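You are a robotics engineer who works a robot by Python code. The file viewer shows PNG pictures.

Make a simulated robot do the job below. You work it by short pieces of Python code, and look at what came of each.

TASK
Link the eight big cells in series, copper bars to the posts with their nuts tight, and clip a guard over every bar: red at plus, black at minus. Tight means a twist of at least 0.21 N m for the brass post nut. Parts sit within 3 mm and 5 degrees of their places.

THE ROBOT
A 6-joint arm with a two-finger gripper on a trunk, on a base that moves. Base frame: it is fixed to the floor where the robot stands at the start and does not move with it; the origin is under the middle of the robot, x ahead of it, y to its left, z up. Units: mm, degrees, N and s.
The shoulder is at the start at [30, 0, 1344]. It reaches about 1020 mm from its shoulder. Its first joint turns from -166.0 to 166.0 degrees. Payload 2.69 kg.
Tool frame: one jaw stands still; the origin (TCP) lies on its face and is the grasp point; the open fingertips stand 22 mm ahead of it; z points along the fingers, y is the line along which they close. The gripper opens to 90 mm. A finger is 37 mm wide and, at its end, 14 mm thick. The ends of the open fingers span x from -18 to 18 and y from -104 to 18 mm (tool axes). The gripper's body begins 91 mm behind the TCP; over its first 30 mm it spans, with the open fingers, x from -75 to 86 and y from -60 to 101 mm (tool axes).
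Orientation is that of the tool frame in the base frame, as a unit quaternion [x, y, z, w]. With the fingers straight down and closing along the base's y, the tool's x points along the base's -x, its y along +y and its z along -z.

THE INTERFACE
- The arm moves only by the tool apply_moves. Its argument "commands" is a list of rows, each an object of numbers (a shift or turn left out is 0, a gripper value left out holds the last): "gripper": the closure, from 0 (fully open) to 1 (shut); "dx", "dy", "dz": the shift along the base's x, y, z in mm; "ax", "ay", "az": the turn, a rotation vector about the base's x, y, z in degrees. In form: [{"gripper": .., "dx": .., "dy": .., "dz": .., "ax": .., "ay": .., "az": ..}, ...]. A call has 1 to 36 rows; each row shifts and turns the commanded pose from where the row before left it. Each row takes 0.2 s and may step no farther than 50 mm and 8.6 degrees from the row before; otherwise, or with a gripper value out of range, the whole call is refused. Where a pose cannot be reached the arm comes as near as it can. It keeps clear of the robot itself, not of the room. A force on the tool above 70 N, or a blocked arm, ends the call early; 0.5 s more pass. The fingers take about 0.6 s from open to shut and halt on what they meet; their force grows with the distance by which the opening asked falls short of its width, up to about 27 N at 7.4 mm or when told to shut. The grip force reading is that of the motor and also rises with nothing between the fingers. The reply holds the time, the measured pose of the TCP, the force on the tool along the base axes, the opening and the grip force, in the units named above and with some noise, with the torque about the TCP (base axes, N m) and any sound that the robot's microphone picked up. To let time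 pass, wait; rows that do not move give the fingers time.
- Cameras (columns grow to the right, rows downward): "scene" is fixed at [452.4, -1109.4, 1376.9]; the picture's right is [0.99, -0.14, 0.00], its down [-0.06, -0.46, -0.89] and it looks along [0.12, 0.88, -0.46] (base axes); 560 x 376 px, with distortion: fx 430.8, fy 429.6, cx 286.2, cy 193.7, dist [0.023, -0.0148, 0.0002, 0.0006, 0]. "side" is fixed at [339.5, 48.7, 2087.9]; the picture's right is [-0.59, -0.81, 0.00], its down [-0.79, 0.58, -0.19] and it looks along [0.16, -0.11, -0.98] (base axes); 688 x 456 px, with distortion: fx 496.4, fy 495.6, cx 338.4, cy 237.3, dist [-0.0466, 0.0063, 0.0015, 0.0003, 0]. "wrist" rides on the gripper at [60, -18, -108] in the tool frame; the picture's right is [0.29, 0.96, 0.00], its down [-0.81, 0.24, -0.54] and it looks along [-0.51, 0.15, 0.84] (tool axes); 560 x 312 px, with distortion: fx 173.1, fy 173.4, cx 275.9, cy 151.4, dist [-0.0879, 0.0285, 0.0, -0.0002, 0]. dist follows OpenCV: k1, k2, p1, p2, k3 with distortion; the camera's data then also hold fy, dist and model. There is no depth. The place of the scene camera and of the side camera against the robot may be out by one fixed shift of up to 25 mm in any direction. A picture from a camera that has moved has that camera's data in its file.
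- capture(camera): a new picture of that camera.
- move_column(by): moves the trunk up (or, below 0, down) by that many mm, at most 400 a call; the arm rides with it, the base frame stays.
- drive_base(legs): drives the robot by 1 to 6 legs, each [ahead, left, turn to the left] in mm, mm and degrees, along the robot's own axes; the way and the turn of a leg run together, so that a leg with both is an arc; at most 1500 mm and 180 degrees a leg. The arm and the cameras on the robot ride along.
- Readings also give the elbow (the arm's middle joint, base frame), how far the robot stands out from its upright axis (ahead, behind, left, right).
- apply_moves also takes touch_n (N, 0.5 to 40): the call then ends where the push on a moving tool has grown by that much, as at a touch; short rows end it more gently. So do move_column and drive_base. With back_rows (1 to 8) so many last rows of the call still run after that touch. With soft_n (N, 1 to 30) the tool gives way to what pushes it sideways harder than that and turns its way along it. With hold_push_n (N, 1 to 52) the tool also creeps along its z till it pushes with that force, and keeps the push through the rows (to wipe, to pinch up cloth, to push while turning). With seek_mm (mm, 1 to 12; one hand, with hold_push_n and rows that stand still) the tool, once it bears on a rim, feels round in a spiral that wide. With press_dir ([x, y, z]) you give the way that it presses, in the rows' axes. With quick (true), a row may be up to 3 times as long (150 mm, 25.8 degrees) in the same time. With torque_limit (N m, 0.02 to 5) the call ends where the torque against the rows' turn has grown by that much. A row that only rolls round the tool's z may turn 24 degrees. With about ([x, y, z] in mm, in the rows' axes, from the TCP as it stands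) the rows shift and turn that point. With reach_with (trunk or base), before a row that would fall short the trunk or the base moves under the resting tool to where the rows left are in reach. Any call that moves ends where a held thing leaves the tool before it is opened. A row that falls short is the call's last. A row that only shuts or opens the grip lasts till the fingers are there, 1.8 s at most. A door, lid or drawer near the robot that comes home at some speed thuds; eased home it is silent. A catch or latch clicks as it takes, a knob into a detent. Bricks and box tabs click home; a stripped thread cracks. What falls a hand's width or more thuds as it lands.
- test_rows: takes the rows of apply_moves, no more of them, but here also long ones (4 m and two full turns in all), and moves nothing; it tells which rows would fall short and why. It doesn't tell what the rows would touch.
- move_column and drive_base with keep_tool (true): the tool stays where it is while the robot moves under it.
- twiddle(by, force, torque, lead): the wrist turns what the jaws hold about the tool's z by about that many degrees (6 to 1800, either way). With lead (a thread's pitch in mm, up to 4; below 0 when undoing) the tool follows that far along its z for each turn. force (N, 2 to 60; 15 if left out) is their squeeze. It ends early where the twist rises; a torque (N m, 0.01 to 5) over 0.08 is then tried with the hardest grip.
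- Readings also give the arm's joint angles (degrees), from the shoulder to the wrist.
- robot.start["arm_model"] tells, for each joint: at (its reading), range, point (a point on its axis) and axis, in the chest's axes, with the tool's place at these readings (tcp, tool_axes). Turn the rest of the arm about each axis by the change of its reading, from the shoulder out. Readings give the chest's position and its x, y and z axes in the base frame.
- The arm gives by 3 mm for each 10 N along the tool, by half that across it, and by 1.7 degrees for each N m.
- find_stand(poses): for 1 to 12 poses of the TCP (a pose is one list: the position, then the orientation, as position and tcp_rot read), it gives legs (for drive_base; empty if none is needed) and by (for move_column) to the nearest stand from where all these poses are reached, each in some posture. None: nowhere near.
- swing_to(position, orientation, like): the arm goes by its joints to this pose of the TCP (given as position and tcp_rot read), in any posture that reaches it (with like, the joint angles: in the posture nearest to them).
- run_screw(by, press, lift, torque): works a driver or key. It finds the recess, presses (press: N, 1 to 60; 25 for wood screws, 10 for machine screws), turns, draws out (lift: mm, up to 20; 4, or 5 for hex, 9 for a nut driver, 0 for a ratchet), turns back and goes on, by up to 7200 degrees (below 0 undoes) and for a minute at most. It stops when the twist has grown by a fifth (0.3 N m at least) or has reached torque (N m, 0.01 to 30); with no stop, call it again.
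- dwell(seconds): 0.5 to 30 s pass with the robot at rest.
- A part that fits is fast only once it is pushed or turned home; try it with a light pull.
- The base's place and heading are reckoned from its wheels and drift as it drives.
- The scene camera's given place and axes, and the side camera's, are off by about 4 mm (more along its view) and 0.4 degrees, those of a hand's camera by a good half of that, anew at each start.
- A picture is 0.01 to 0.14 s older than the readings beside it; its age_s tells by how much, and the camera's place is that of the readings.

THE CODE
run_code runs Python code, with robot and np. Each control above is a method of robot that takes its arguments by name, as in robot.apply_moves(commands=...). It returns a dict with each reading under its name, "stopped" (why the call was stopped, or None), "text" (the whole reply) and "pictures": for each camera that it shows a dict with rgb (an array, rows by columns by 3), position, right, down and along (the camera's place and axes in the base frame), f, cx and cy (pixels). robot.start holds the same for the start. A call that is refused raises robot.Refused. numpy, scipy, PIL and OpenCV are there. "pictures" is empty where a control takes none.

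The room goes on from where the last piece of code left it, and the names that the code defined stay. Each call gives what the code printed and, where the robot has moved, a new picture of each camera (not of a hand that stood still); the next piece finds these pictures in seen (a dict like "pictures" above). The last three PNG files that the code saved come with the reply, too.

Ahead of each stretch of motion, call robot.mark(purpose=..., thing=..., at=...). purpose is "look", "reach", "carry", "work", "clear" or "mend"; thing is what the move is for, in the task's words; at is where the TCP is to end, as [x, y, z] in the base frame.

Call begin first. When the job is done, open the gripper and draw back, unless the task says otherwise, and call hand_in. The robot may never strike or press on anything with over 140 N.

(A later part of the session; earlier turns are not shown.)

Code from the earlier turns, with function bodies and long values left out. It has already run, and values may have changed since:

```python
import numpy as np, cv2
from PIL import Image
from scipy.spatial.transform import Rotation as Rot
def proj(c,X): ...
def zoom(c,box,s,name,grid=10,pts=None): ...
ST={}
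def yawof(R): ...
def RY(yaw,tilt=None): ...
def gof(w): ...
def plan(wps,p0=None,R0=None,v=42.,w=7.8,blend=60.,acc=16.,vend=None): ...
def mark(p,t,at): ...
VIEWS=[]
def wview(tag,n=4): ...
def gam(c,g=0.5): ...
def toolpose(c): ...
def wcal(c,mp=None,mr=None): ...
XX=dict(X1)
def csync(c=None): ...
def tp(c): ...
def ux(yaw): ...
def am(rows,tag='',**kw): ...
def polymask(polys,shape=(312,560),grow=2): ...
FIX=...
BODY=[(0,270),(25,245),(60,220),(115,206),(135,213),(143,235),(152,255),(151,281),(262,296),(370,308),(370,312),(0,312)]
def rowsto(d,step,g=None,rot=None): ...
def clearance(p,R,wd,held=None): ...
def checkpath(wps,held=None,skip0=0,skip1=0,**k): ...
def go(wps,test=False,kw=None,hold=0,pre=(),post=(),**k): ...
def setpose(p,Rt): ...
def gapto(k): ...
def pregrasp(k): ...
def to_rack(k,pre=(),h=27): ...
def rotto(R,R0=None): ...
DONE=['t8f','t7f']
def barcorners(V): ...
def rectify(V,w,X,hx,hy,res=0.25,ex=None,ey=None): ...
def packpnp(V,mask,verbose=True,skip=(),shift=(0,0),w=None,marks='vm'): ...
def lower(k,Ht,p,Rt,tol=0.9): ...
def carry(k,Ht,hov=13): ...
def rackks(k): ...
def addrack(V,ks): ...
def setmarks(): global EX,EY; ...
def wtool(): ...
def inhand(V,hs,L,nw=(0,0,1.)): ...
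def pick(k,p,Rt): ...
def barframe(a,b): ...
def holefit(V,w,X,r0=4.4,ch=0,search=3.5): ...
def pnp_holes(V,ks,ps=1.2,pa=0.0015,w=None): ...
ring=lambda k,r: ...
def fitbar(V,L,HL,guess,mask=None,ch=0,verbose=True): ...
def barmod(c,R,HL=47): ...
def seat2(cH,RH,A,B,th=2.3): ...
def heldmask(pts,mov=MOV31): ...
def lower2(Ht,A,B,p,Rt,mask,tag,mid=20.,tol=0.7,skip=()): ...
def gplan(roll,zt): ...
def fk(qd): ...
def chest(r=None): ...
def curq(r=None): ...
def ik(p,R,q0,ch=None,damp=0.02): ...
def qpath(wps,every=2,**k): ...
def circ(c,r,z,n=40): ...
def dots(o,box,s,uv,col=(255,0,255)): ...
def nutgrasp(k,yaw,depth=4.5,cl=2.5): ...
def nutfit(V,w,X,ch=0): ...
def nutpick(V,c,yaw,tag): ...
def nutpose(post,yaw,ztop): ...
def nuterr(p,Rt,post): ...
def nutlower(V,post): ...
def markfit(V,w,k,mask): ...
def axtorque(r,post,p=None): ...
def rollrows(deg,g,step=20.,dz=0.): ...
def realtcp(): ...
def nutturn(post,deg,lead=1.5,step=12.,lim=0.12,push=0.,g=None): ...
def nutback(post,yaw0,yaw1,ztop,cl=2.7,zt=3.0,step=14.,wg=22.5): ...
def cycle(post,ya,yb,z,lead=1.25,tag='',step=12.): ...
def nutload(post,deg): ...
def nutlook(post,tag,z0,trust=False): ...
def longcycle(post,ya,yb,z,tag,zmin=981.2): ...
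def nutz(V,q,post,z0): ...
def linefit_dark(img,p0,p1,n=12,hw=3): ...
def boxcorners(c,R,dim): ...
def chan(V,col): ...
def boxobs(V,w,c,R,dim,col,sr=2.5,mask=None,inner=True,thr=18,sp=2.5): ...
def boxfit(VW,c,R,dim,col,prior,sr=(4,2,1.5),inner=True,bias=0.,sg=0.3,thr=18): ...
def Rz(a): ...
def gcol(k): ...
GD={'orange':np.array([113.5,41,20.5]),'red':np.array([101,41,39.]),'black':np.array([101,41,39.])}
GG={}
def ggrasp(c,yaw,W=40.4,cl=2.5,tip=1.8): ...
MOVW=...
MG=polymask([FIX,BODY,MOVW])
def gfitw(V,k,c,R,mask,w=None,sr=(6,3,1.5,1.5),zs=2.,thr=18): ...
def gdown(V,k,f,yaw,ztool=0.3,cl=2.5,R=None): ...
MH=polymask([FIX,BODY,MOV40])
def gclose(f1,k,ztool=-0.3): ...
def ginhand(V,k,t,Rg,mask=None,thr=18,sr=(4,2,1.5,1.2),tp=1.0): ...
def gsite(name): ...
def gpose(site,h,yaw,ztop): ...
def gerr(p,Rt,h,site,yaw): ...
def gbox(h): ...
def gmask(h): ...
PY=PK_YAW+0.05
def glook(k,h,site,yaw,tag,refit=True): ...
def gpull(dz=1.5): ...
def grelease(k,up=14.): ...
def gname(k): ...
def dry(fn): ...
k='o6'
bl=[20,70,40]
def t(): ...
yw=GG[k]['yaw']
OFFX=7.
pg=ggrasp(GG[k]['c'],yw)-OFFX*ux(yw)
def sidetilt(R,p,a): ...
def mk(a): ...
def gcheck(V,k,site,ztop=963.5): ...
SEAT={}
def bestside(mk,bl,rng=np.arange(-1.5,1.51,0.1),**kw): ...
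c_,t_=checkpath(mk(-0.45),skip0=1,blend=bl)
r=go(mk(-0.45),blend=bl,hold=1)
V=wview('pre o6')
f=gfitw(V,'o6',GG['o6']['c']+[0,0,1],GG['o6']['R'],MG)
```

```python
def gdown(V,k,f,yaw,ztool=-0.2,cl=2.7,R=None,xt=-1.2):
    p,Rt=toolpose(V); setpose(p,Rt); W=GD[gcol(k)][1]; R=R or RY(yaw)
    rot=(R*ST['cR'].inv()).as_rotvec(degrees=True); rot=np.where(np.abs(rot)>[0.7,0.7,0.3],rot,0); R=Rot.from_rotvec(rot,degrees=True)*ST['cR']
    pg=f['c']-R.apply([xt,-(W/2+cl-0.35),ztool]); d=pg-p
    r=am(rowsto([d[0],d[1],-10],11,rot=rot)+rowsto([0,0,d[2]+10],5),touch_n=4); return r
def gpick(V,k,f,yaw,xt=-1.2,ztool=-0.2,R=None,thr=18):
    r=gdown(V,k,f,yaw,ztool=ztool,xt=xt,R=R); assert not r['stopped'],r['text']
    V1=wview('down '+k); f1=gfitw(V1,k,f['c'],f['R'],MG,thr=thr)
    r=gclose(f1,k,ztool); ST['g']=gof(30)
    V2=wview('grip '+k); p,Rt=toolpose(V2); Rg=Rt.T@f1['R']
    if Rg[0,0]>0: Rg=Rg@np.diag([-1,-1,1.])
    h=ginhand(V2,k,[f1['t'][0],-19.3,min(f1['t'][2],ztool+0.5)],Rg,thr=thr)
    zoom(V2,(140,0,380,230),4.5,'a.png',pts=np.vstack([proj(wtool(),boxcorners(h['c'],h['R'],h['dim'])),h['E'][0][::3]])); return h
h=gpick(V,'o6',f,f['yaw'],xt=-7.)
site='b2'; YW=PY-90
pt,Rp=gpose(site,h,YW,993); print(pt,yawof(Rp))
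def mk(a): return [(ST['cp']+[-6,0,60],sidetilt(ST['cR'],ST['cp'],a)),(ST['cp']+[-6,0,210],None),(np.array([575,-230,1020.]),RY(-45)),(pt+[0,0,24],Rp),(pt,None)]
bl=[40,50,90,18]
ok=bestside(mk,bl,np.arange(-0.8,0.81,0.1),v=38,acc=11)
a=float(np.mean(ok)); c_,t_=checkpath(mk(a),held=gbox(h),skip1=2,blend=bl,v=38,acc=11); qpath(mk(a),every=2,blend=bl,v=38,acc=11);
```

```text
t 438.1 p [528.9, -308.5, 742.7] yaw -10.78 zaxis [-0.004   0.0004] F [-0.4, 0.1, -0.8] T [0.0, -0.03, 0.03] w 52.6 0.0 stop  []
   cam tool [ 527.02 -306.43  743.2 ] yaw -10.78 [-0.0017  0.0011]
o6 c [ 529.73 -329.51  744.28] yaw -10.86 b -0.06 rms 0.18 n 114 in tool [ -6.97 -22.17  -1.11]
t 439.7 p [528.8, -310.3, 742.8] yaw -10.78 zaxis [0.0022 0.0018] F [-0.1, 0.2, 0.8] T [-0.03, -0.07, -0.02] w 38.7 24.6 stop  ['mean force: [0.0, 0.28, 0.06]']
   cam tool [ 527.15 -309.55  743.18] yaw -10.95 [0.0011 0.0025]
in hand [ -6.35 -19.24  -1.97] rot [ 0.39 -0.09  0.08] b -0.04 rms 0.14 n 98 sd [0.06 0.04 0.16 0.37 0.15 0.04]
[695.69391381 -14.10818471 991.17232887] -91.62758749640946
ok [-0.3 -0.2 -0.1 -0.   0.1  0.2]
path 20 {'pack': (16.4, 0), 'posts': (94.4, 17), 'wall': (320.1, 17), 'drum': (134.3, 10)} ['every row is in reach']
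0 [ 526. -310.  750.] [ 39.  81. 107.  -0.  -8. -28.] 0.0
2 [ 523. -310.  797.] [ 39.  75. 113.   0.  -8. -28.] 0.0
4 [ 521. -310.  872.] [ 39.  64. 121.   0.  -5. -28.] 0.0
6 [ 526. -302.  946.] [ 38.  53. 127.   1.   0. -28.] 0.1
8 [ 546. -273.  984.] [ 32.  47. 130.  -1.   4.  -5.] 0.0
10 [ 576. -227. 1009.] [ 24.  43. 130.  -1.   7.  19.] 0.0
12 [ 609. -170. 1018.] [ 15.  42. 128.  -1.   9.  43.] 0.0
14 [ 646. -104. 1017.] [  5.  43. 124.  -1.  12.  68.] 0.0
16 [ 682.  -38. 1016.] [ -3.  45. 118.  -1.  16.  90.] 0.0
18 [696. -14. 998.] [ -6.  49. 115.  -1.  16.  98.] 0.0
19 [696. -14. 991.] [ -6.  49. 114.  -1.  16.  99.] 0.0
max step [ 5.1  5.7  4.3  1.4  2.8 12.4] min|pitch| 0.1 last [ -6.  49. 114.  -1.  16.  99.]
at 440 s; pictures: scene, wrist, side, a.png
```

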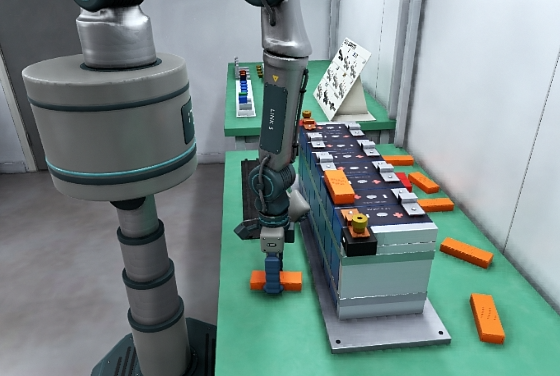

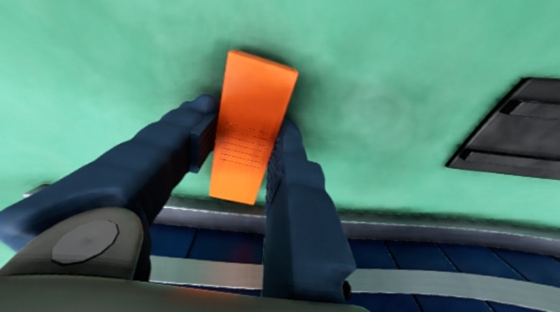

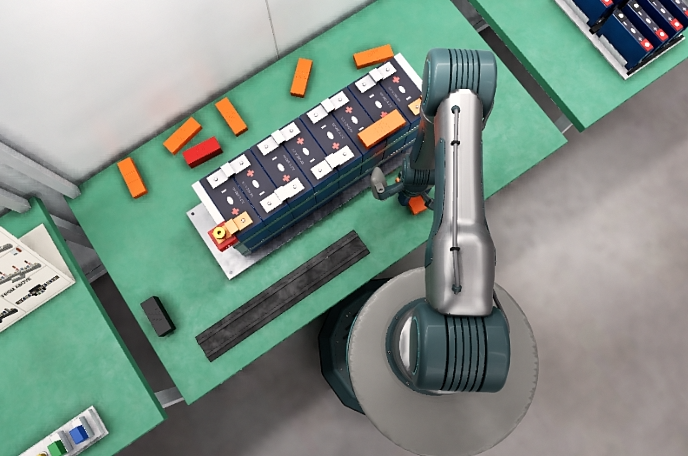

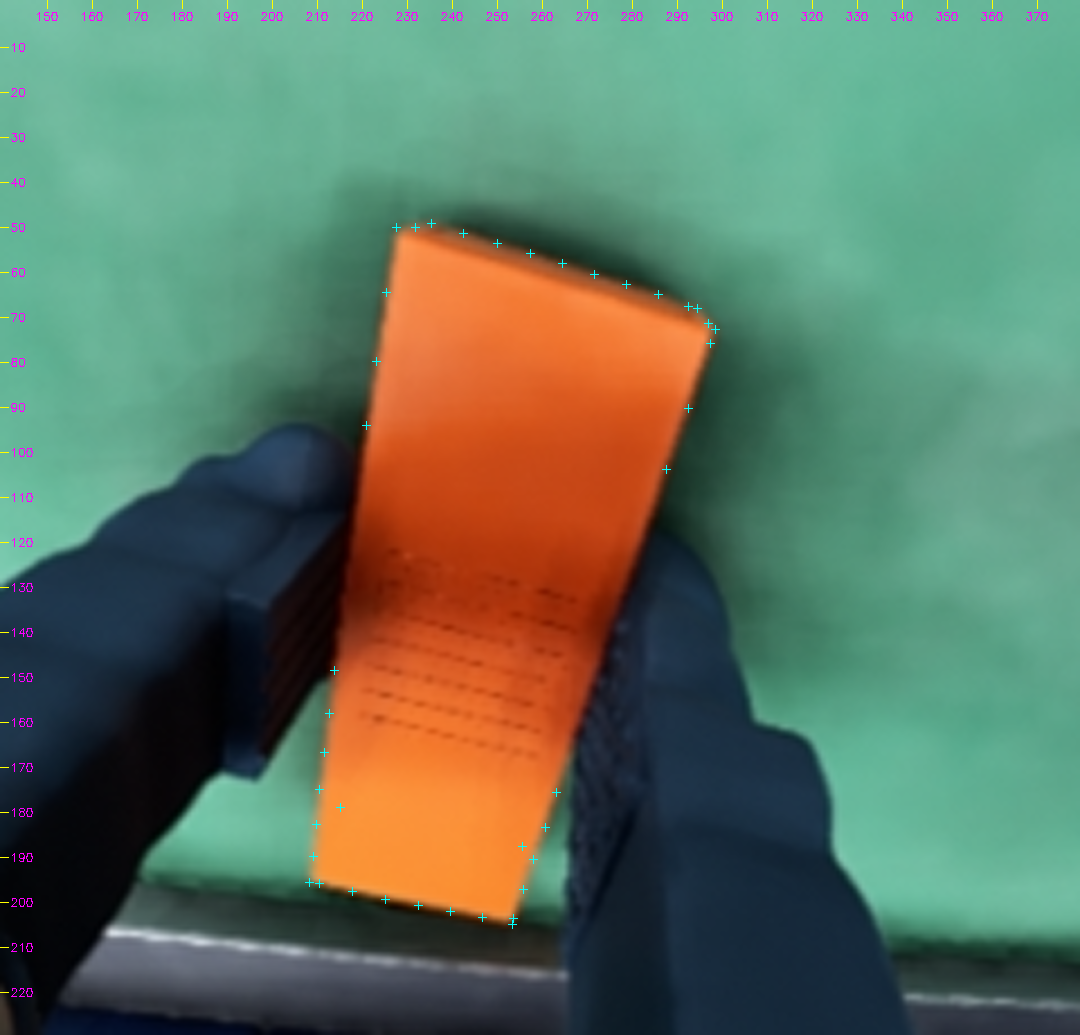

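```python
def gplace(k,h,site,YW,zlow=978.,zseat=963.7):
    V,h,e,rot,q,D=glook(k,h,site,YW,'hover'); assert len(D)>=2 and np.abs(e[:2]).max()<6
    rot=np.where(np.abs(rot)>[0.7,0.7,0.35],rot,0); sh=(Rot.from_rotvec(rot,degrees=True).apply(ST['cR'].apply(h['c']+[0,0,h['dim'][2]]))-ST['cR'].apply(h['c']+[0,0,h['dim'][2]]))
    r=am(rowsto([-e[0]-sh[0],-e[1]-sh[1],zlow-e[2]],6,rot=rot),touch_n=5)
    V,h,e,rot,q,D=glook(k,h,site,YW,'low'); assert not r['stopped'] and len(D)>=2 and np.abs(e[:2]).max()<2.5
    r=am(rowsto([-e[0]*.8,-e[1]*.8,-2.5],3)+rowsto([0,0,zseat-2.5-e[2]+2.5],1.8),touch_n=4.5); snap='snap' in r['text']
    V,h,e,rot,q,D=glook(k,h,site,YW,'touch')
    zoom(V,(100,0,460,260),3.5,'a.png',pts=np.vstack([proj(q,[XX[k] for k in D]),h['E'][0][::3]]))
    if snap:
        mark('work',gname(k),ST['cp']+[0,0,1.5]); Fz=r['wrist_force'][2]
        r=gpull(float(np.clip(1.5+0.35*(Fz+2),0.8,3.5))); V,h,e,rot,q,D=glook(k,h,site,YW,'pull')
    return snap,h,r
mark('carry','orange guard',pt-[0,0,30])
r=go(mk(a),blend=bl,v=38,acc=11,hold=1); assert not r['stopped']
snap,h,r=gplace('o6',h,site,YW); print(snap)
```

```text
t 444.8 p [696.2, -14.6, 990.2] yaw -91.46 zaxis [ 0.0042 -0.0043] F [0.6, -0.5, -0.5] T [0.03, -0.03, 0.02] w 38.7 24.7 stop  []
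   rows 21 err [ 0.5 -0.5 -1. ] [-0.32  0.15  0.17]
in hand [ -6.37 -19.15  -1.51] rot [ 0.33 -0.15  0.12] b 0.03 rms 0.16 n 97 sd [0.06 0.04 0.16 0.32 0.14 0.04]
pnp [696.16 -11.75 990.52] yaw -91.36 [ 0.004  -0.0025] e [-0.37  1.48 -0.12] [0.01 0.   0.07] rms 0.12 m1 v2 x2 x5
guard rim - site [0.56 2.14] top z 991.96 rot needed [ 0.29 -0.1  -0.22]
t 445.8 p [696.1, -15.2, 975.5] yaw -91.46 zaxis [ 0.0042 -0.0043] F [-0.3, 0.2, 0.3] T [0.02, -0.02, 0.0] w 38.7 25.2 stop  []
   cam tool [695.3  -15.36 976.4 ] yaw -91.43 [ 0.0065 -0.0031]
in hand [ -6.46 -19.12  -1.44] rot [0.43 0.02 0.13] b 0.06 rms 0.18 n 97 sd [0.06 0.04 0.16 0.33 0.14 0.04]
pnp [695.91 -13.86 976.25] yaw -91.35 [ 0.0066 -0.002 ] e [ 0.61  1.5  -0.15] [ 0.06 -0.    0.07] rms 0.14 m1 v2 x2 x5
guard rim - site [0.35 0.01] top z 977.57 rot needed [ 0.09 -0.05 -0.22]
t 448.4 p [696.2, -16.4, 960.5] yaw -91.46 zaxis [ 0.0028 -0.0029] F [0.4, -0.6, -0.6] T [-0.02, 0.02, -0.01] w 38.7 24.9 stop stopped in row 9: the force on the tool changed by as much as was asked; the commanded pose now lies on the ro ['heard: snap']
   cam tool [696.03 -14.54 961.67] yaw -91.41 [ 0.0029 -0.002 ]
in hand [ -6.46 -19.11  -1.75] rot [ 0.46 -0.26  0.12] b 0.03 rms 0.10 n 97 sd [0.06 0.04 0.16 0.31 0.14 0.04]
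pnp [695.63 -14.41 961.65] yaw -91.30 [ 0.0028 -0.002 ] e [-0.4   0.13 -0.02] [-0.    0.01  0.11] rms 0.15 v2 x2 m2 m4 x5
guard rim - site [ 0.   -0.66] top z 963.35 rot needed [ 0.36 -0.31 -0.28]
t 449.2 p [696.3, -17.5, 963.9] yaw -91.62 zaxis [ 0.0042 -0.0043] F [-0.3, -0.2, -0.5] T [0.03, 0.01, 0.04] w 38.7 25.1 stop  ['mean force: [0.23, 0.23, -0.52]', 'heard: pop']
   cam tool [695.2  -16.   964.79] yaw -91.52 [ 0.0056 -0.0032]
in hand [ -6.38 -19.11  -1.79] rot [ 0.46 -0.33  0.11] b 0.01 rms 0.11 n 97 sd [0.06 0.04 0.16 0.32 0.14 0.04]
pnp [695.43 -14.53 964.3 ] yaw -91.34 [ 0.0055 -0.0027] e [ 0.23  1.47 -0.49] [0.03 0.   0.18] rms 0.15 v2 x2 m2 x5
guard rim - site [-0.16 -0.73] top z 965.99 rot needed [ 0.47 -0.15 -0.26]
True
at 449 s; pictures: scene, wrist, side, a.png
```

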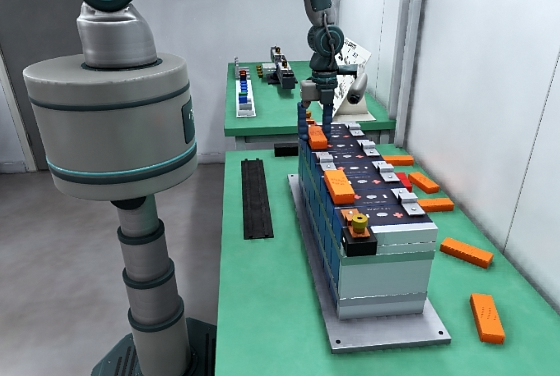

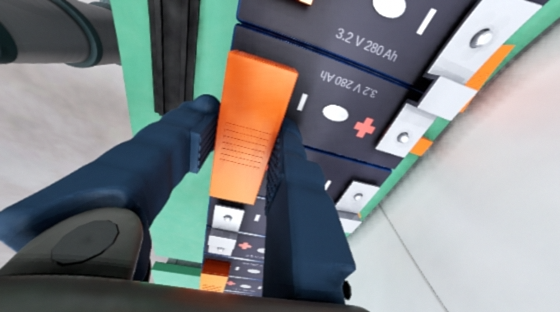

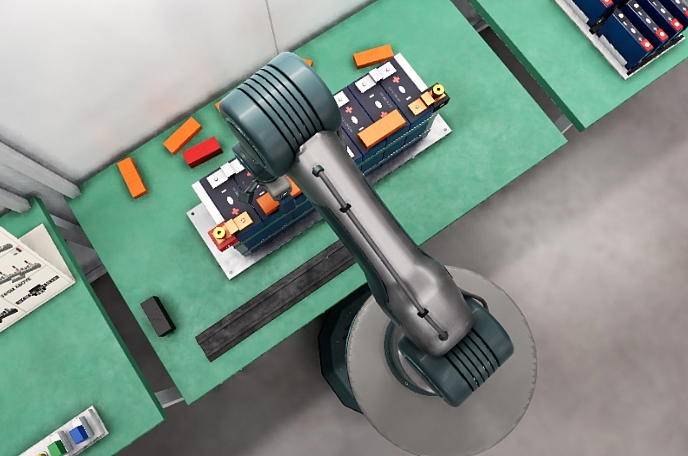

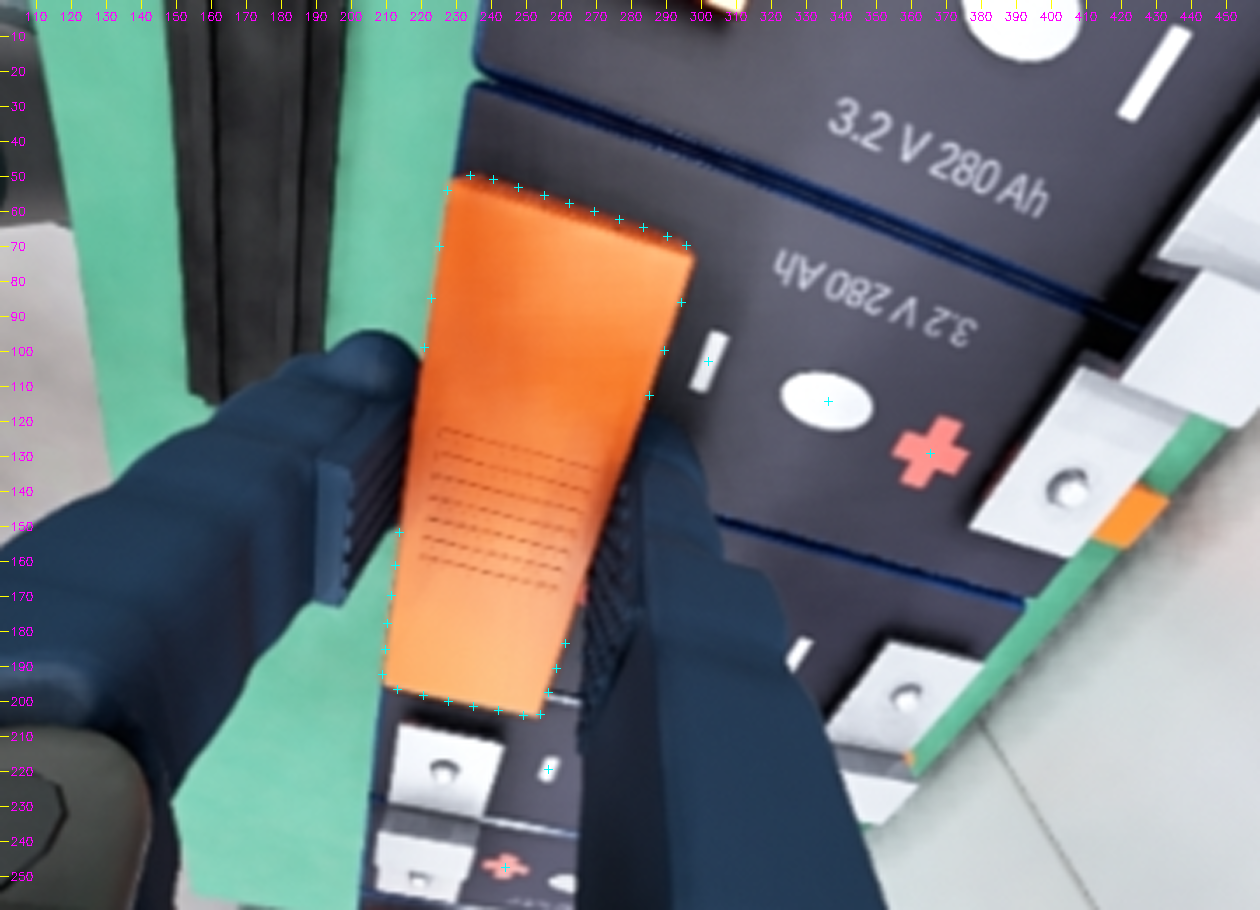

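```python
mark('mend','orange guard',ST['cp']-[0,0,2.5])
r=am(rowsto([0,0.3,11],6))
V,h,e,rot,q,D=glook('o6',h,site,YW,'relift')
r=am(rowsto([-e[0]*.8,-e[1]*.8,-2.5],3,rot=[0,0,-0.25])+rowsto([0,0,963.5-7-e[2]+2.5],1.5),touch_n=15); print(r['text'][-250:])
V,h,e,rot,q,D=glook('o6',h,site,YW,'pressed')
```

```text
t 450.0 p [696.3, -16.4, 975.9] yaw -91.46 zaxis [ 0.0042 -0.0015] F [-0.2, -0.4, -0.6] T [-0.02, -0.01, 0.02] w 38.7 24.9 stop  []
   cam tool [697.06 -15.54 975.23] yaw -91.42 [ 0.0042 -0.001 ]
in hand [ -6.44 -19.13  -1.38] rot [ 0.5  -0.03  0.13] b 0.05 rms 0.16 n 97 sd [0.06 0.04 0.16 0.33 0.14 0.04]
pnp [695.75 -14.7  975.1 ] yaw -91.36 [ 0.0038 -0.0022] e [-1.31  0.84 -0.13] [-0.07  0.02  0.06] rms 0.11 v2 x2 x5
guard rim - site [ 0.1  -0.82] top z 976.43 rot needed [ 0.14 -0.28 -0.22]
t 453.3 p [698.2, -17.5, 960.4] yaw -91.46 zaxis [ 0.0028 -0.0029] F [0.9, -1.3, 0.3] T [-0.05, 0.07, 0.0] w 38.7 25.3 stop stopped in row 13: the force on the tool changed by as much as was asked; the commanded pose now lies on the r ['heard: snap']
   cam tool [695.13 -14.68 961.54] yaw -91.35 [ 0.0023 -0.0016]
43.2]
chest axes: [[1.0, -0.001, -0.0033], [0.001, 1.0, -0.0001], [0.0033, 0.0001, 1.0]]
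heard: snap
stopped in row 13: the force on the tool changed by as much as was asked; the commanded pose now lies on the row's line, as far along as the tool got
in hand [ -6.47 -19.12  -1.72] rot [ 0.49 -0.26  0.12] b 0.02 rms 0.10 n 97 sd [0.06 0.04 0.16 0.31 0.14 0.04]
pnp [695.62 -14.41 961.67] yaw -91.27 [ 0.0021 -0.0017] e [0.48 0.27 0.14] [-0.01  0.01  0.07] rms 0.14 v2 x2 m2 m4 x5
guard rim - site [-0.05 -0.67] top z 963.37 rot needed [ 0.34 -0.38 -0.31]
at 453 s; pictures: scene, wrist, side
```

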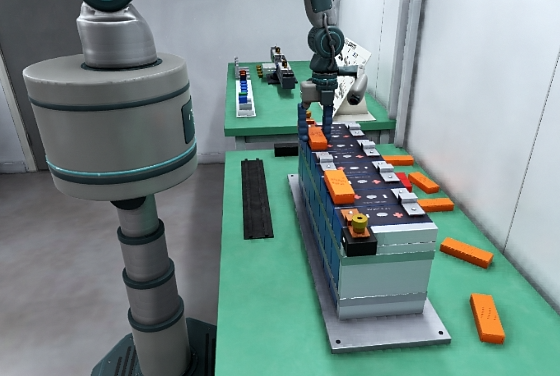

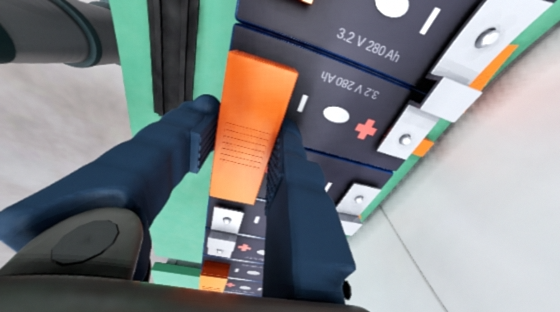

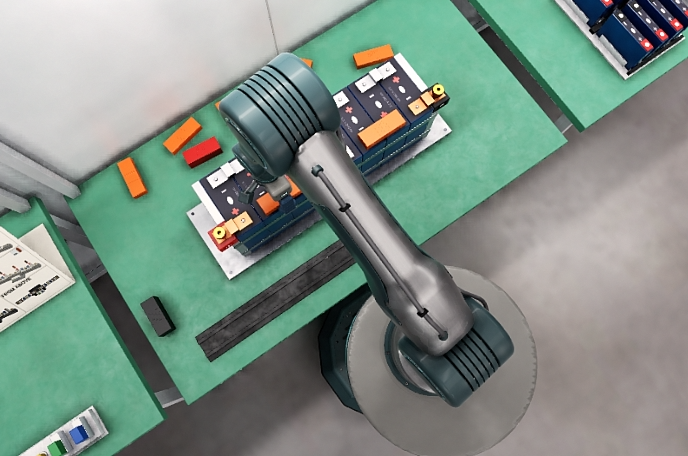

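```python
mark('work','orange guard',ST['cp']+[0,0,2])
for dz in(1.2,0.7,0.7):
    r=gpull(dz); mf=r.get('mean force'); print('  ->',mf,'pop' in r['text'])
    if 'pop' in r['text'] or mf[2]<-8.5: break
V,h,e,rot,q,D=glook('o6',h,site,YW,'pull2')
```

```text
t 454.2 p [698.1, -17.5, 960.4] yaw -91.46 zaxis [ 0.0028 -0.0029] F [2.9, -1.9, -2.2] T [-0.04, 0.1, -0.01] w 38.7 25.1 stop  ['mean force: [2.69, -1.89, -2.31]']
   cam tool [695.09 -14.67 961.54] yaw -91.34 [ 0.0028 -0.0016]
  -> [2.69, -1.89, -2.31] False
t 455.1 p [698.1, -17.5, 960.4] yaw -91.46 zaxis [ 0.0028 -0.0029] F [3.1, -1.1, -5.4] T [-0.05, 0.07, 0.01] w 38.7 24.8 stop  ['mean force: [3.15, -1.91, -5.33]']
   cam tool [695.11 -14.67 961.54] yaw -91.34 [ 0.003  -0.0015]
  -> [3.15, -1.91, -5.33] False
t 456.0 p [695.4, -16.8, 965.1] yaw -91.46 zaxis [ 0.0042 -0.0043] F [1.0, -0.7, 0.0] T [-0.06, -0.02, 0.01] w 38.7 25.4 stop  ['mean force: [0.76, -1.15, 0.17]', 'heard: pop']
   cam tool [695.53 -14.51 965.54] yaw -91.38 [ 0.0044 -0.0028]
  -> [0.76, -1.15, 0.17] True
in hand [ -6.39 -19.09  -1.85] rot [ 0.45 -0.34  0.1 ] b 0.02 rms 0.11 n 97 sd [0.06 0.04 0.16 0.32 0.14 0.04]
pnp [695.03 -13.78 964.25] yaw -91.21 [ 0.0042 -0.0026] e [-0.5   0.74 -1.29] [0.01 0.01 0.17] rms 0.16 v2 x2 m2 x5
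guard rim - site [-0.54 -0.02] top z 966.04 rot needed [ 0.47 -0.21 -0.39]
at 456 s; pictures: scene, wrist, side
```

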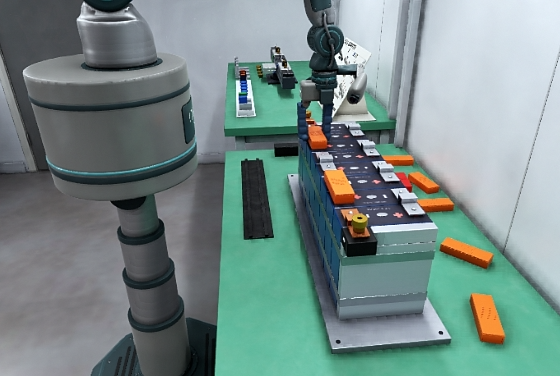

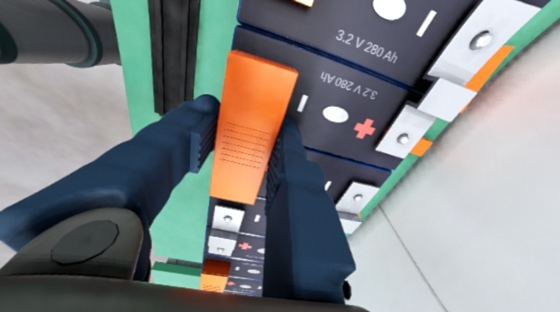

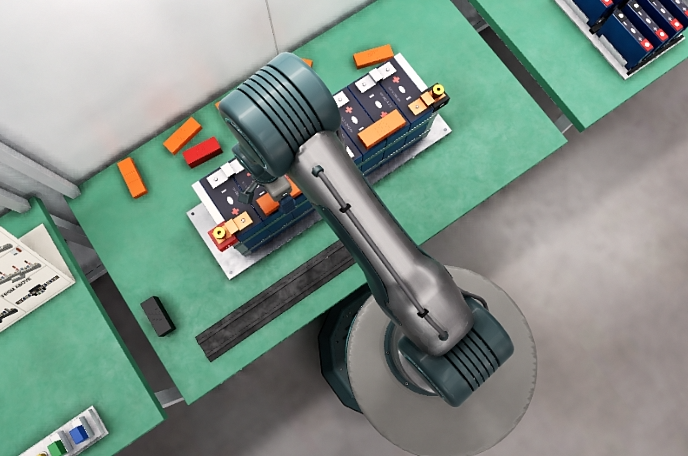

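```python
mark('mend','orange guard',ST['cp']-[0,0,2.5])
r=am(rowsto([0.3,0,9],5))
V,h,e,rot,q,D=glook('o6',h,site,YW,'relift')
r=am(rowsto([-e[0]*.8,-e[1]*.8,-2.5],3)+rowsto([0,0,963.5-4-e[2]+2.5],1.5),touch_n=8); snap='snap' in r['text']
def gtest(k,r):
    Fz=r['wrist_force'][2]; mark('work',gname(k),ST['cp']+[0,0,1])
    r=gpull(float(np.clip((2.8+Fz)*0.3,0.3,3.))); mf=r['mean force']
    if 'pop' not in r['text'] and mf[2]>-1.8:
        r=gpull(float(np.clip((3.2+mf[2])*0.27,0.3,1.2))); mf=r['mean force']
    ok='pop' not in r['text'] and mf[2]<-1.8; print('PULL',mf,'holds' if ok else 'NOT HELD'); return ok,r
print(snap)
if snap: ok,r=gtest('o6',r)
V,h,e,rot,q,D=glook('o6',h,site,YW,'pull3')
```

```text
t 456.8 p [695.3, -16.0, 972.9] yaw -91.46 zaxis [ 0.0042 -0.0043] F [-0.2, -0.1, -0.2] T [0.0, 0.03, 0.01] w 38.7 24.6 stop  []
   cam tool [694.75 -14.33 972.59] yaw -91.35 [ 0.0062 -0.003 ]
in hand [ -6.3  -19.1   -1.86] rot [ 0.35 -0.38  0.09] b 0.01 rms 0.13 n 97 sd [0.06 0.04 0.16 0.32 0.14 0.04]
pnp [695.11 -12.86 972.87] yaw -91.34 [ 0.0063 -0.0022] e [0.35 1.47 0.28] [ 0.04 -0.    0.01] rms 0.09 m1 v2 x2 x5
guard rim - site [-0.41  1.01] top z 974.62 rot needed [ 0.5  -0.01 -0.28]
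t 459.5 p [694.9, -17.3, 961.7] yaw -91.46 zaxis [ 0.0028 -0.0029] F [-0.1, -1.6, 0.3] T [-0.03, 0.02, 0.03] w 38.7 24.6 stop stopped in row 10: the force on the tool changed by as much as was asked; the commanded pose now lies on the r ['heard: snap']
   cam tool [694.72 -16.93 963.32] yaw -91.40 [ 0.0027 -0.0029]
True
t 460.3 p [694.8, -17.3, 961.7] yaw -91.46 zaxis [ 0.0028 -0.0029] F [0.3, -0.8, -2.2] T [-0.01, 0.07, 0.0] w 38.7 25.0 stop  ['mean force: [0.08, -1.43, -2.45]']
   cam tool [694.64 -16.93 963.32] yaw -91.40 [ 0.0029 -0.0029]
PULL [0.08, -1.43, -2.45] holds
in hand [ -6.45 -19.1   -1.85] rot [ 0.38 -0.29  0.11] b 0.04 rms 0.11 n 97 sd [0.06 0.04 0.16 0.31 0.14 0.04]
pnp [695.62 -14.4  961.64] yaw -91.30 [ 0.0027 -0.0023] e [ 0.98  2.53 -1.69] [0.03 0.01 0.1 ] rms 0.14 v2 x2 m2 m4 x5
guard rim - site [ 0.03 -0.65] top z 963.45 rot needed [ 0.41 -0.23 -0.29]
at 460 s; pictures: scene, wrist, side
```

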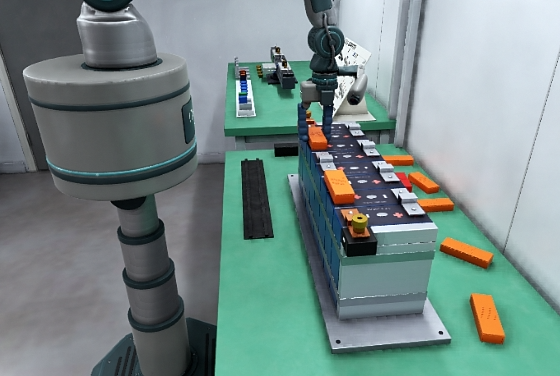

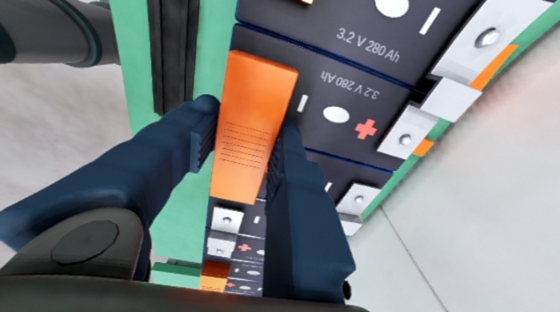

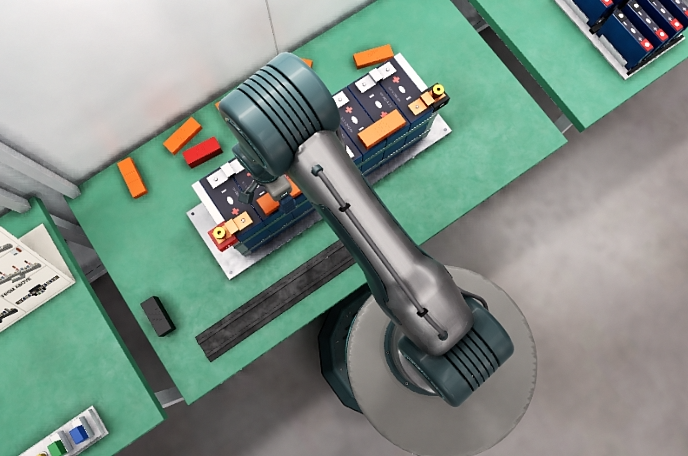

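```python
r=grelease('o6'); V=wview('after o6'); SEAT['b2']=gcheck(V,'o6','b2'); csync(V)
k='black'; yw=GG[k]['yaw']; pg=np.r_[ggrasp(GG[k]['c'],yw)[:2],GG[k]['c'][2]-5]
wps=[(ST['cp']+[0,0,38],None),(np.r_[pg[:2]+[0,-110],1020],RY(-25)),(pg+[0,0,130],RY(yw)),(pg+[0,0,45],None)]
bl=[22,100,50]
c_,t_=checkpath(wps,skip0=1,blend=bl); qpath(wps,every=3,blend=bl)
if c_>8 and 'every row' in t_:
    mark('reach','black guard',pg); r=go(wps,blend=bl,hold=1)
    V=wview('pre black'); w=wcal(V)
    f=boxfit([(V,w,MG)],GG[k]['c'],GG[k]['R'],GD[k],k,[5,5,.01,.01,.01,5,3,3,.01,.01],sr=(6,3,1.5,1.5)); print(f['c'].round(2),f['yaw'],f['dim'].round(2),f['rms'],f['n'])
    zoom(gam(V,0.7),(140,0,380,230),4.5,'a.png',pts=np.vstack([proj(w,boxcorners(f['c'],f['R'],f['dim'])),f['E'][0][::3]]))
```

```text
t 462.2 p [698.4, -16.2, 976.1] yaw -91.62 zaxis [0. 0.] F [0.9, -0.3, -0.6] T [0.0, -0.04, -0.03] w 52.6 0.0 stop  []
pnp [697.94 -14.1  976.1 ] yaw -91.43 [ 0.0009 -0.0009] e [-0.08  1.91 -0.7 ] [0.04 0.   0.07] rms 0.10 v2 x2 m2 m4 x5
SEATED o6 b2 off [ 0.16 -0.54 -0.29] top 963.21 rot [0.02 0.42 0.29] rms 0.11 n 106
path 19 {'pack': (23.5, 1), 'posts': (19.9, 5), 'wall': (305.2, 4), 'drum': (244.0, 1)} ['every row is in reach']
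0 [698. -16. 986.] [ -6.  50. 113.  -1.  16.  98.] 0.0
3 [ 691.   51. 1016.] [-14.  47. 114.  -1.  19.  93.] 0.0
6 [ 680.  170. 1018.] [-27.  48. 108.  -1.  23.  84.] 0.0
9 [ 669.  282. 1015.] [-38.  53.  98.  -0.  30.  72.] 0.0
12 [663. 376. 970.] [-45.  63.  83.  -0.  34.  62.] 0.0
15 [663. 443. 871.] [-49.  80.  61.  -0.  39.  52.] 0.0
18 [663. 447. 802.] [-49.  90.  50.  -0.  40.  52.] 0.0
max step [4.7 6.1 7.5 0.5 2.3 5.2] min|pitch| 16.1 last [-49.  90.  50.  -0.  40.  52.]
t 467.1 p [664.7, 446.9, 802.4] yaw -3.32 zaxis [-0.0039  0.0021] F [0.5, 0.0, -0.2] T [0.0, 0.01, 0.01] w 52.6 0.0 stop  []
   rows 20 err [ 1.8 -0.3  0.7] [ 0.12  0.23 -0.1 ]
[660.15 424.82 761.7 ] -3.238185953382206 [105.36  39.69  39.  ] 0.2141938288591186 103
at 467 s; pictures: scene, wrist, side, a.png
```

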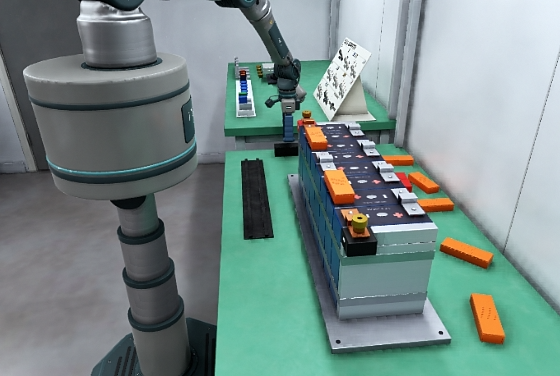

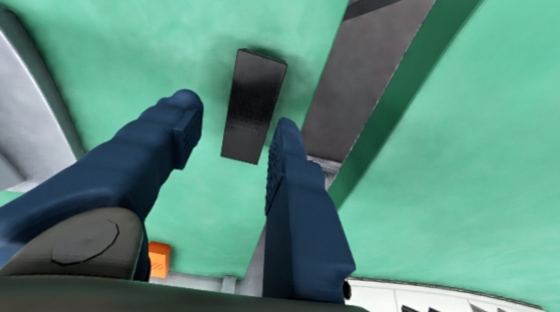

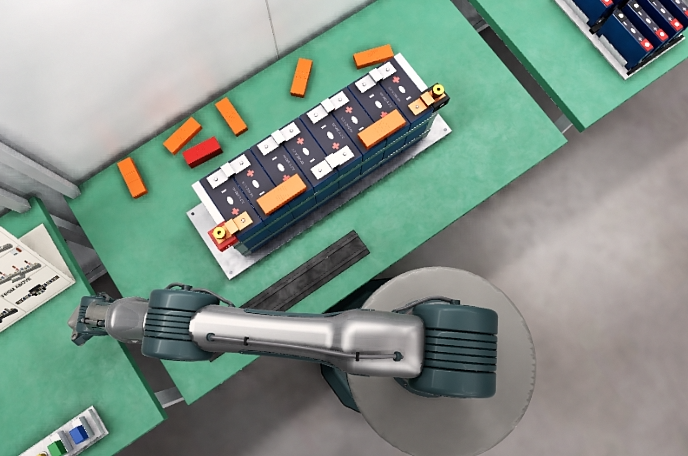

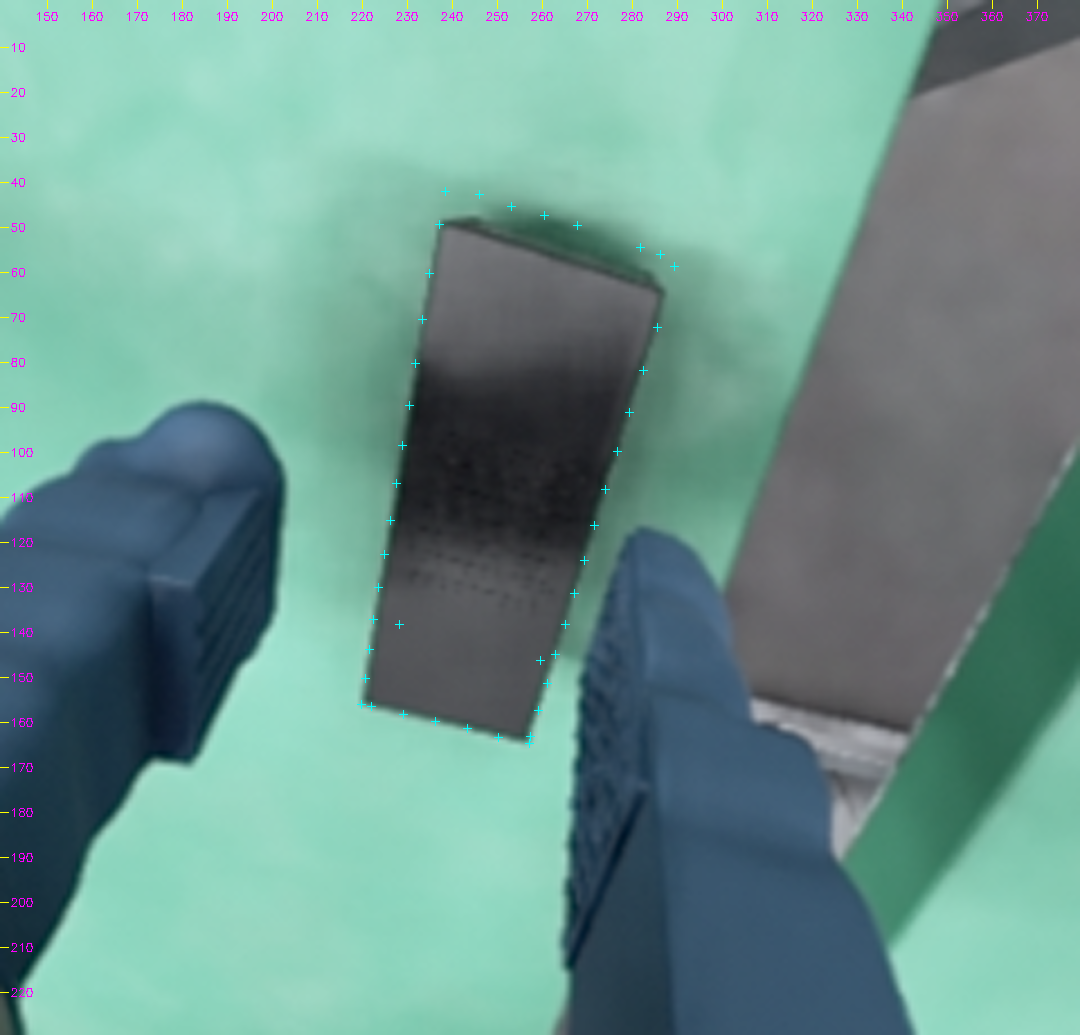

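```python
_boxobs=boxobs
def boxobs(V,w,c,R,dim,col,sr=2.5,mask=None,inner=True,thr=18,sp=2.5):
    if col!='blacktop': return _boxobs(V,w,c,R,dim,col,sr,mask,inner,thr,sp)
    d0=np.r_[dim[:2],1e-3]; o=(w['position']-c)@R; near=(3,0) if o[0]>0 else (1,2)
    A=[a for a in _boxobs(V,w,c,R,d0,'black',sr,mask,False,thr,sp) if max(a[4])<4 or True]
    out=[]
    far_ok=lambda e: tuple(i%4 for i in e)
    for a in A:
        e=far_ok(a[4])
        if e!=near and e[0]!=e[1]: out.append((np.r_[a[0][:2],0],a[1],a[2],1,e))
    for a in _boxobs(V,w,c,R,d0,'lum',min(sr,3),mask,False,8,sp):
        e=far_ok(a[4])
        if e==near: out.append((np.r_[a[0][:2],0],a[1],a[2],2,e))
    return out
f=boxfit([(V,w,MG)],GG[k]['c'],GG[k]['R'],GD[k],'blacktop',[5,5,.01,.01,.01,5,3,3,.01,.01],sr=(4,3,1.5,1.5)); print(f['c'].round(2),f['yaw'],f['dim'].round(2),f['rms'],f['n'])
a=zoom(gam(V,0.7),(190,20,320,190),5,None,pts=np.vstack([proj(w,boxcorners(f['c'],f['R'],f['dim'])),f['E'][0][::3]]))
for tg in('pre n1','down n1'):
    U=[x for x in VIEWS if x['tag']==tg][-1]; wu=wcal(U)
    f2=boxfit([(U,wu,MG)],GG[k]['c'],GG[k]['R'],GD[k],'black',[5,5,.01,.01,.01,5,3,3,3,.01],sr=(4,3,1.5,1.5)); print(tg,f2['c'].round(2),f2['yaw'],f2['dim'].round(2),f2['rms'],f2['n'])
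b=zoom(gam(U,0.7),(310,60,510,200),5,None,pts=np.vstack([proj(wu,boxcorners(f2['c'],f2['R'],f2['dim'])),f2['E'][0][::3]]))
Image.fromarray(a).save('a.png'); Image.fromarray(b).save('b.png')
```

```text
[662.62 424.68 761.7 ] -3.216676142879023 [100.41  39.68  39.  ] 0.18974564915217765 116
pre n1 [661.15 423.82 761.7 ] -3.210823193608658 [100.94  39.58  39.62] 0.16575118972565764 148
down n1 [659.64 423.71 761.7 ] -3.3274127917655036 [100.07  39.27  38.35] 0.21536294418664814 209
at 467 s; pictures: a.png, b.png
```

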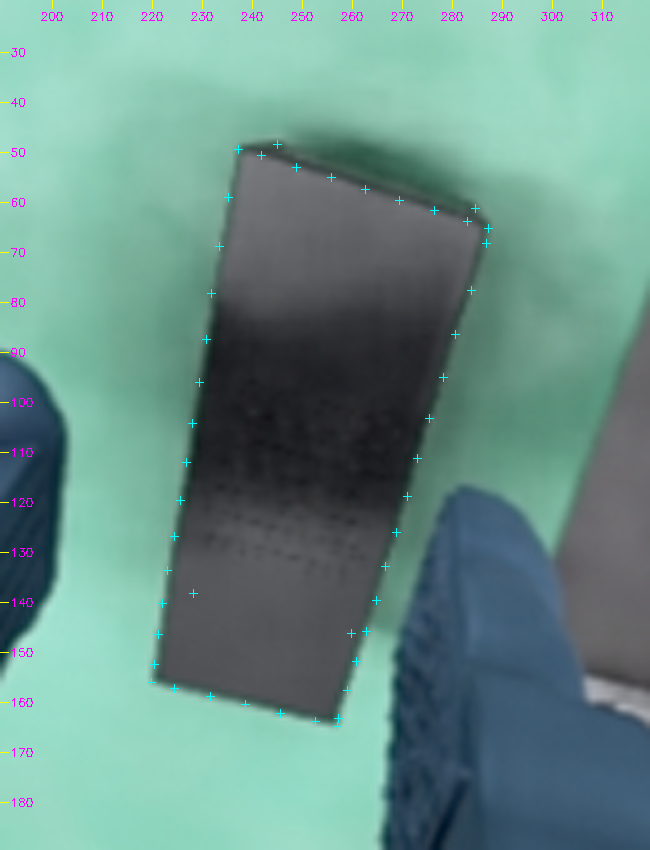

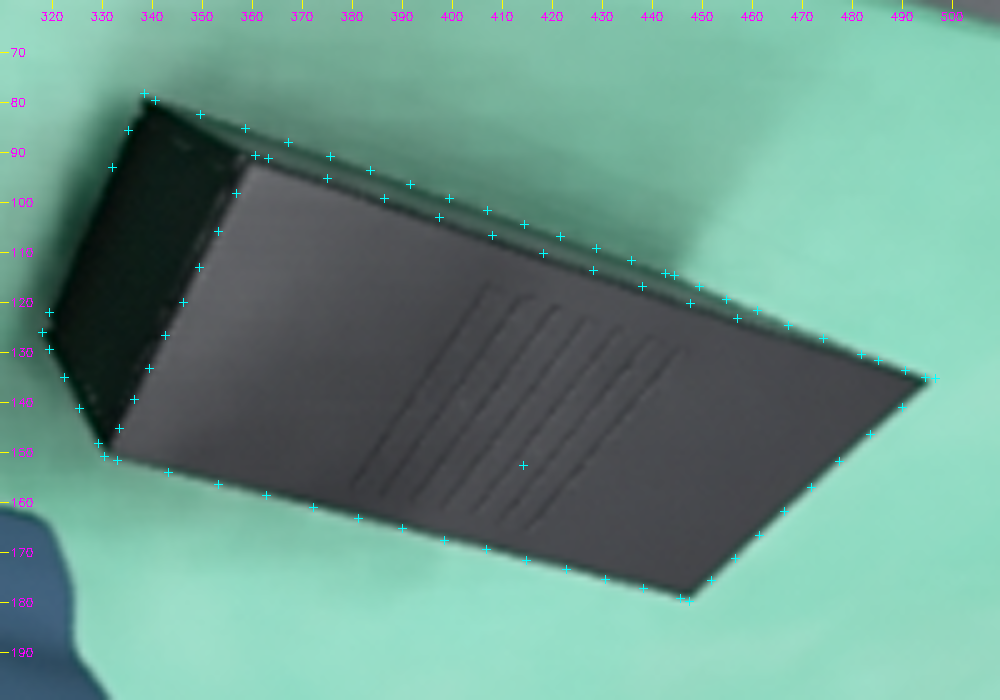

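```python
GD['black']=np.array([100.5,39.7,39.]); GD['red']=np.array([101.2,40.3,39.])
def fcol(k): return 'blacktop' if k=='black' else gcol(k)
def gfitw(V,k,c,R,mask,w=None,sr=(5,3,1.5,1.5),zs=2.,thr=18):
    w=w or wcal(V); f=boxfit([(V,w,mask)],c,R,GD[gcol(k)],fcol(k),[5,5,zs,.01,.01,5,.01,.01,.01,.05],sr=sr,thr=thr)
    p,Rt=toolpose(V); f['t']=(f['c']-p)@Rt
    print(k,'c',f['c'].round(2),'yaw %.2f'%f['yaw'],'b %.2f rms %.2f n %d'%(f['x'][9],f['rms'],f['n']),'in tool',f['t'].round(2)); return f
def ginhand(V,k,t,Rg,mask=None,thr=18,sr=(4,2,1.5,1.2),tp=1.0):
    f=boxfit([(V,wtool(),MH if mask is None else mask)],t,Rg,GD[gcol(k)],fcol(k),[3,3,3,tp,tp,3,.01,.01,.01,.05],sr=sr,thr=thr)
    e=Rot.from_matrix(f['R']@np.diag([-1,1,-1.])).as_rotvec(degrees=True)
    print('in hand',f['c'].round(2),'rot',e.round(2),'b %.2f rms %.2f n %d'%(f['x'][9],f['rms'],f['n']),'sd',f['sd'][:6].round(2)); return f
f=gfitw(V,k,f['c'],f['R'],MG,sr=(2,1.5))
h=gpick(V,k,f,f['yaw'],ztool=-4.)
V2=VIEWS[-1]; zoom(gam(V2,0.7),(140,0,380,230),4.5,'a.png',pts=np.vstack([proj(wtool(),boxcorners(h['c'],h['R'],h['dim'])),h['E'][0][::3]]));
```

```text
black c [662.68 424.67 761.59] yaw -3.22 b -0.00 rms 0.19 n 115 in tool [ -0.96 -22.42  41.25]
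t 469.6 p [664.3, 447.0, 755.8] yaw -3.32 zaxis [-0.0079  0.0022] F [-0.7, 0.0, 0.5] T [0.04, -0.01, 0.02] w 52.6 0.1 stop  []
   cam tool [662.43 446.48 755.77] yaw -3.35 [-0.0076  0.002 ]
black c [662.78 424.37 761.1 ] yaw -3.41 b -0.05 rms 0.17 n 103 in tool [ -1.6  -22.04  -5.38]
t 471.0 p [664.3, 445.1, 756.2] yaw -3.21 zaxis [0. 0.] F [-0.1, 0.5, 0.3] T [0.01, 0.01, -0.06] w 38.8 24.7 stop  ['mean force: [0.24, 0.23, -0.01]']
   cam tool [663.24 445.45 756.54] yaw -3.26 [-0.0008 -0.001 ]
in hand [ -1.34 -19.24  -5.4 ] rot [ 0.45 -0.13  0.04] b -0.07 rms 0.15 n 91 sd [0.04 0.04 0.18 0.36 0.15 0.05]
at 471 s; pictures: scene, wrist, side, a.png
```

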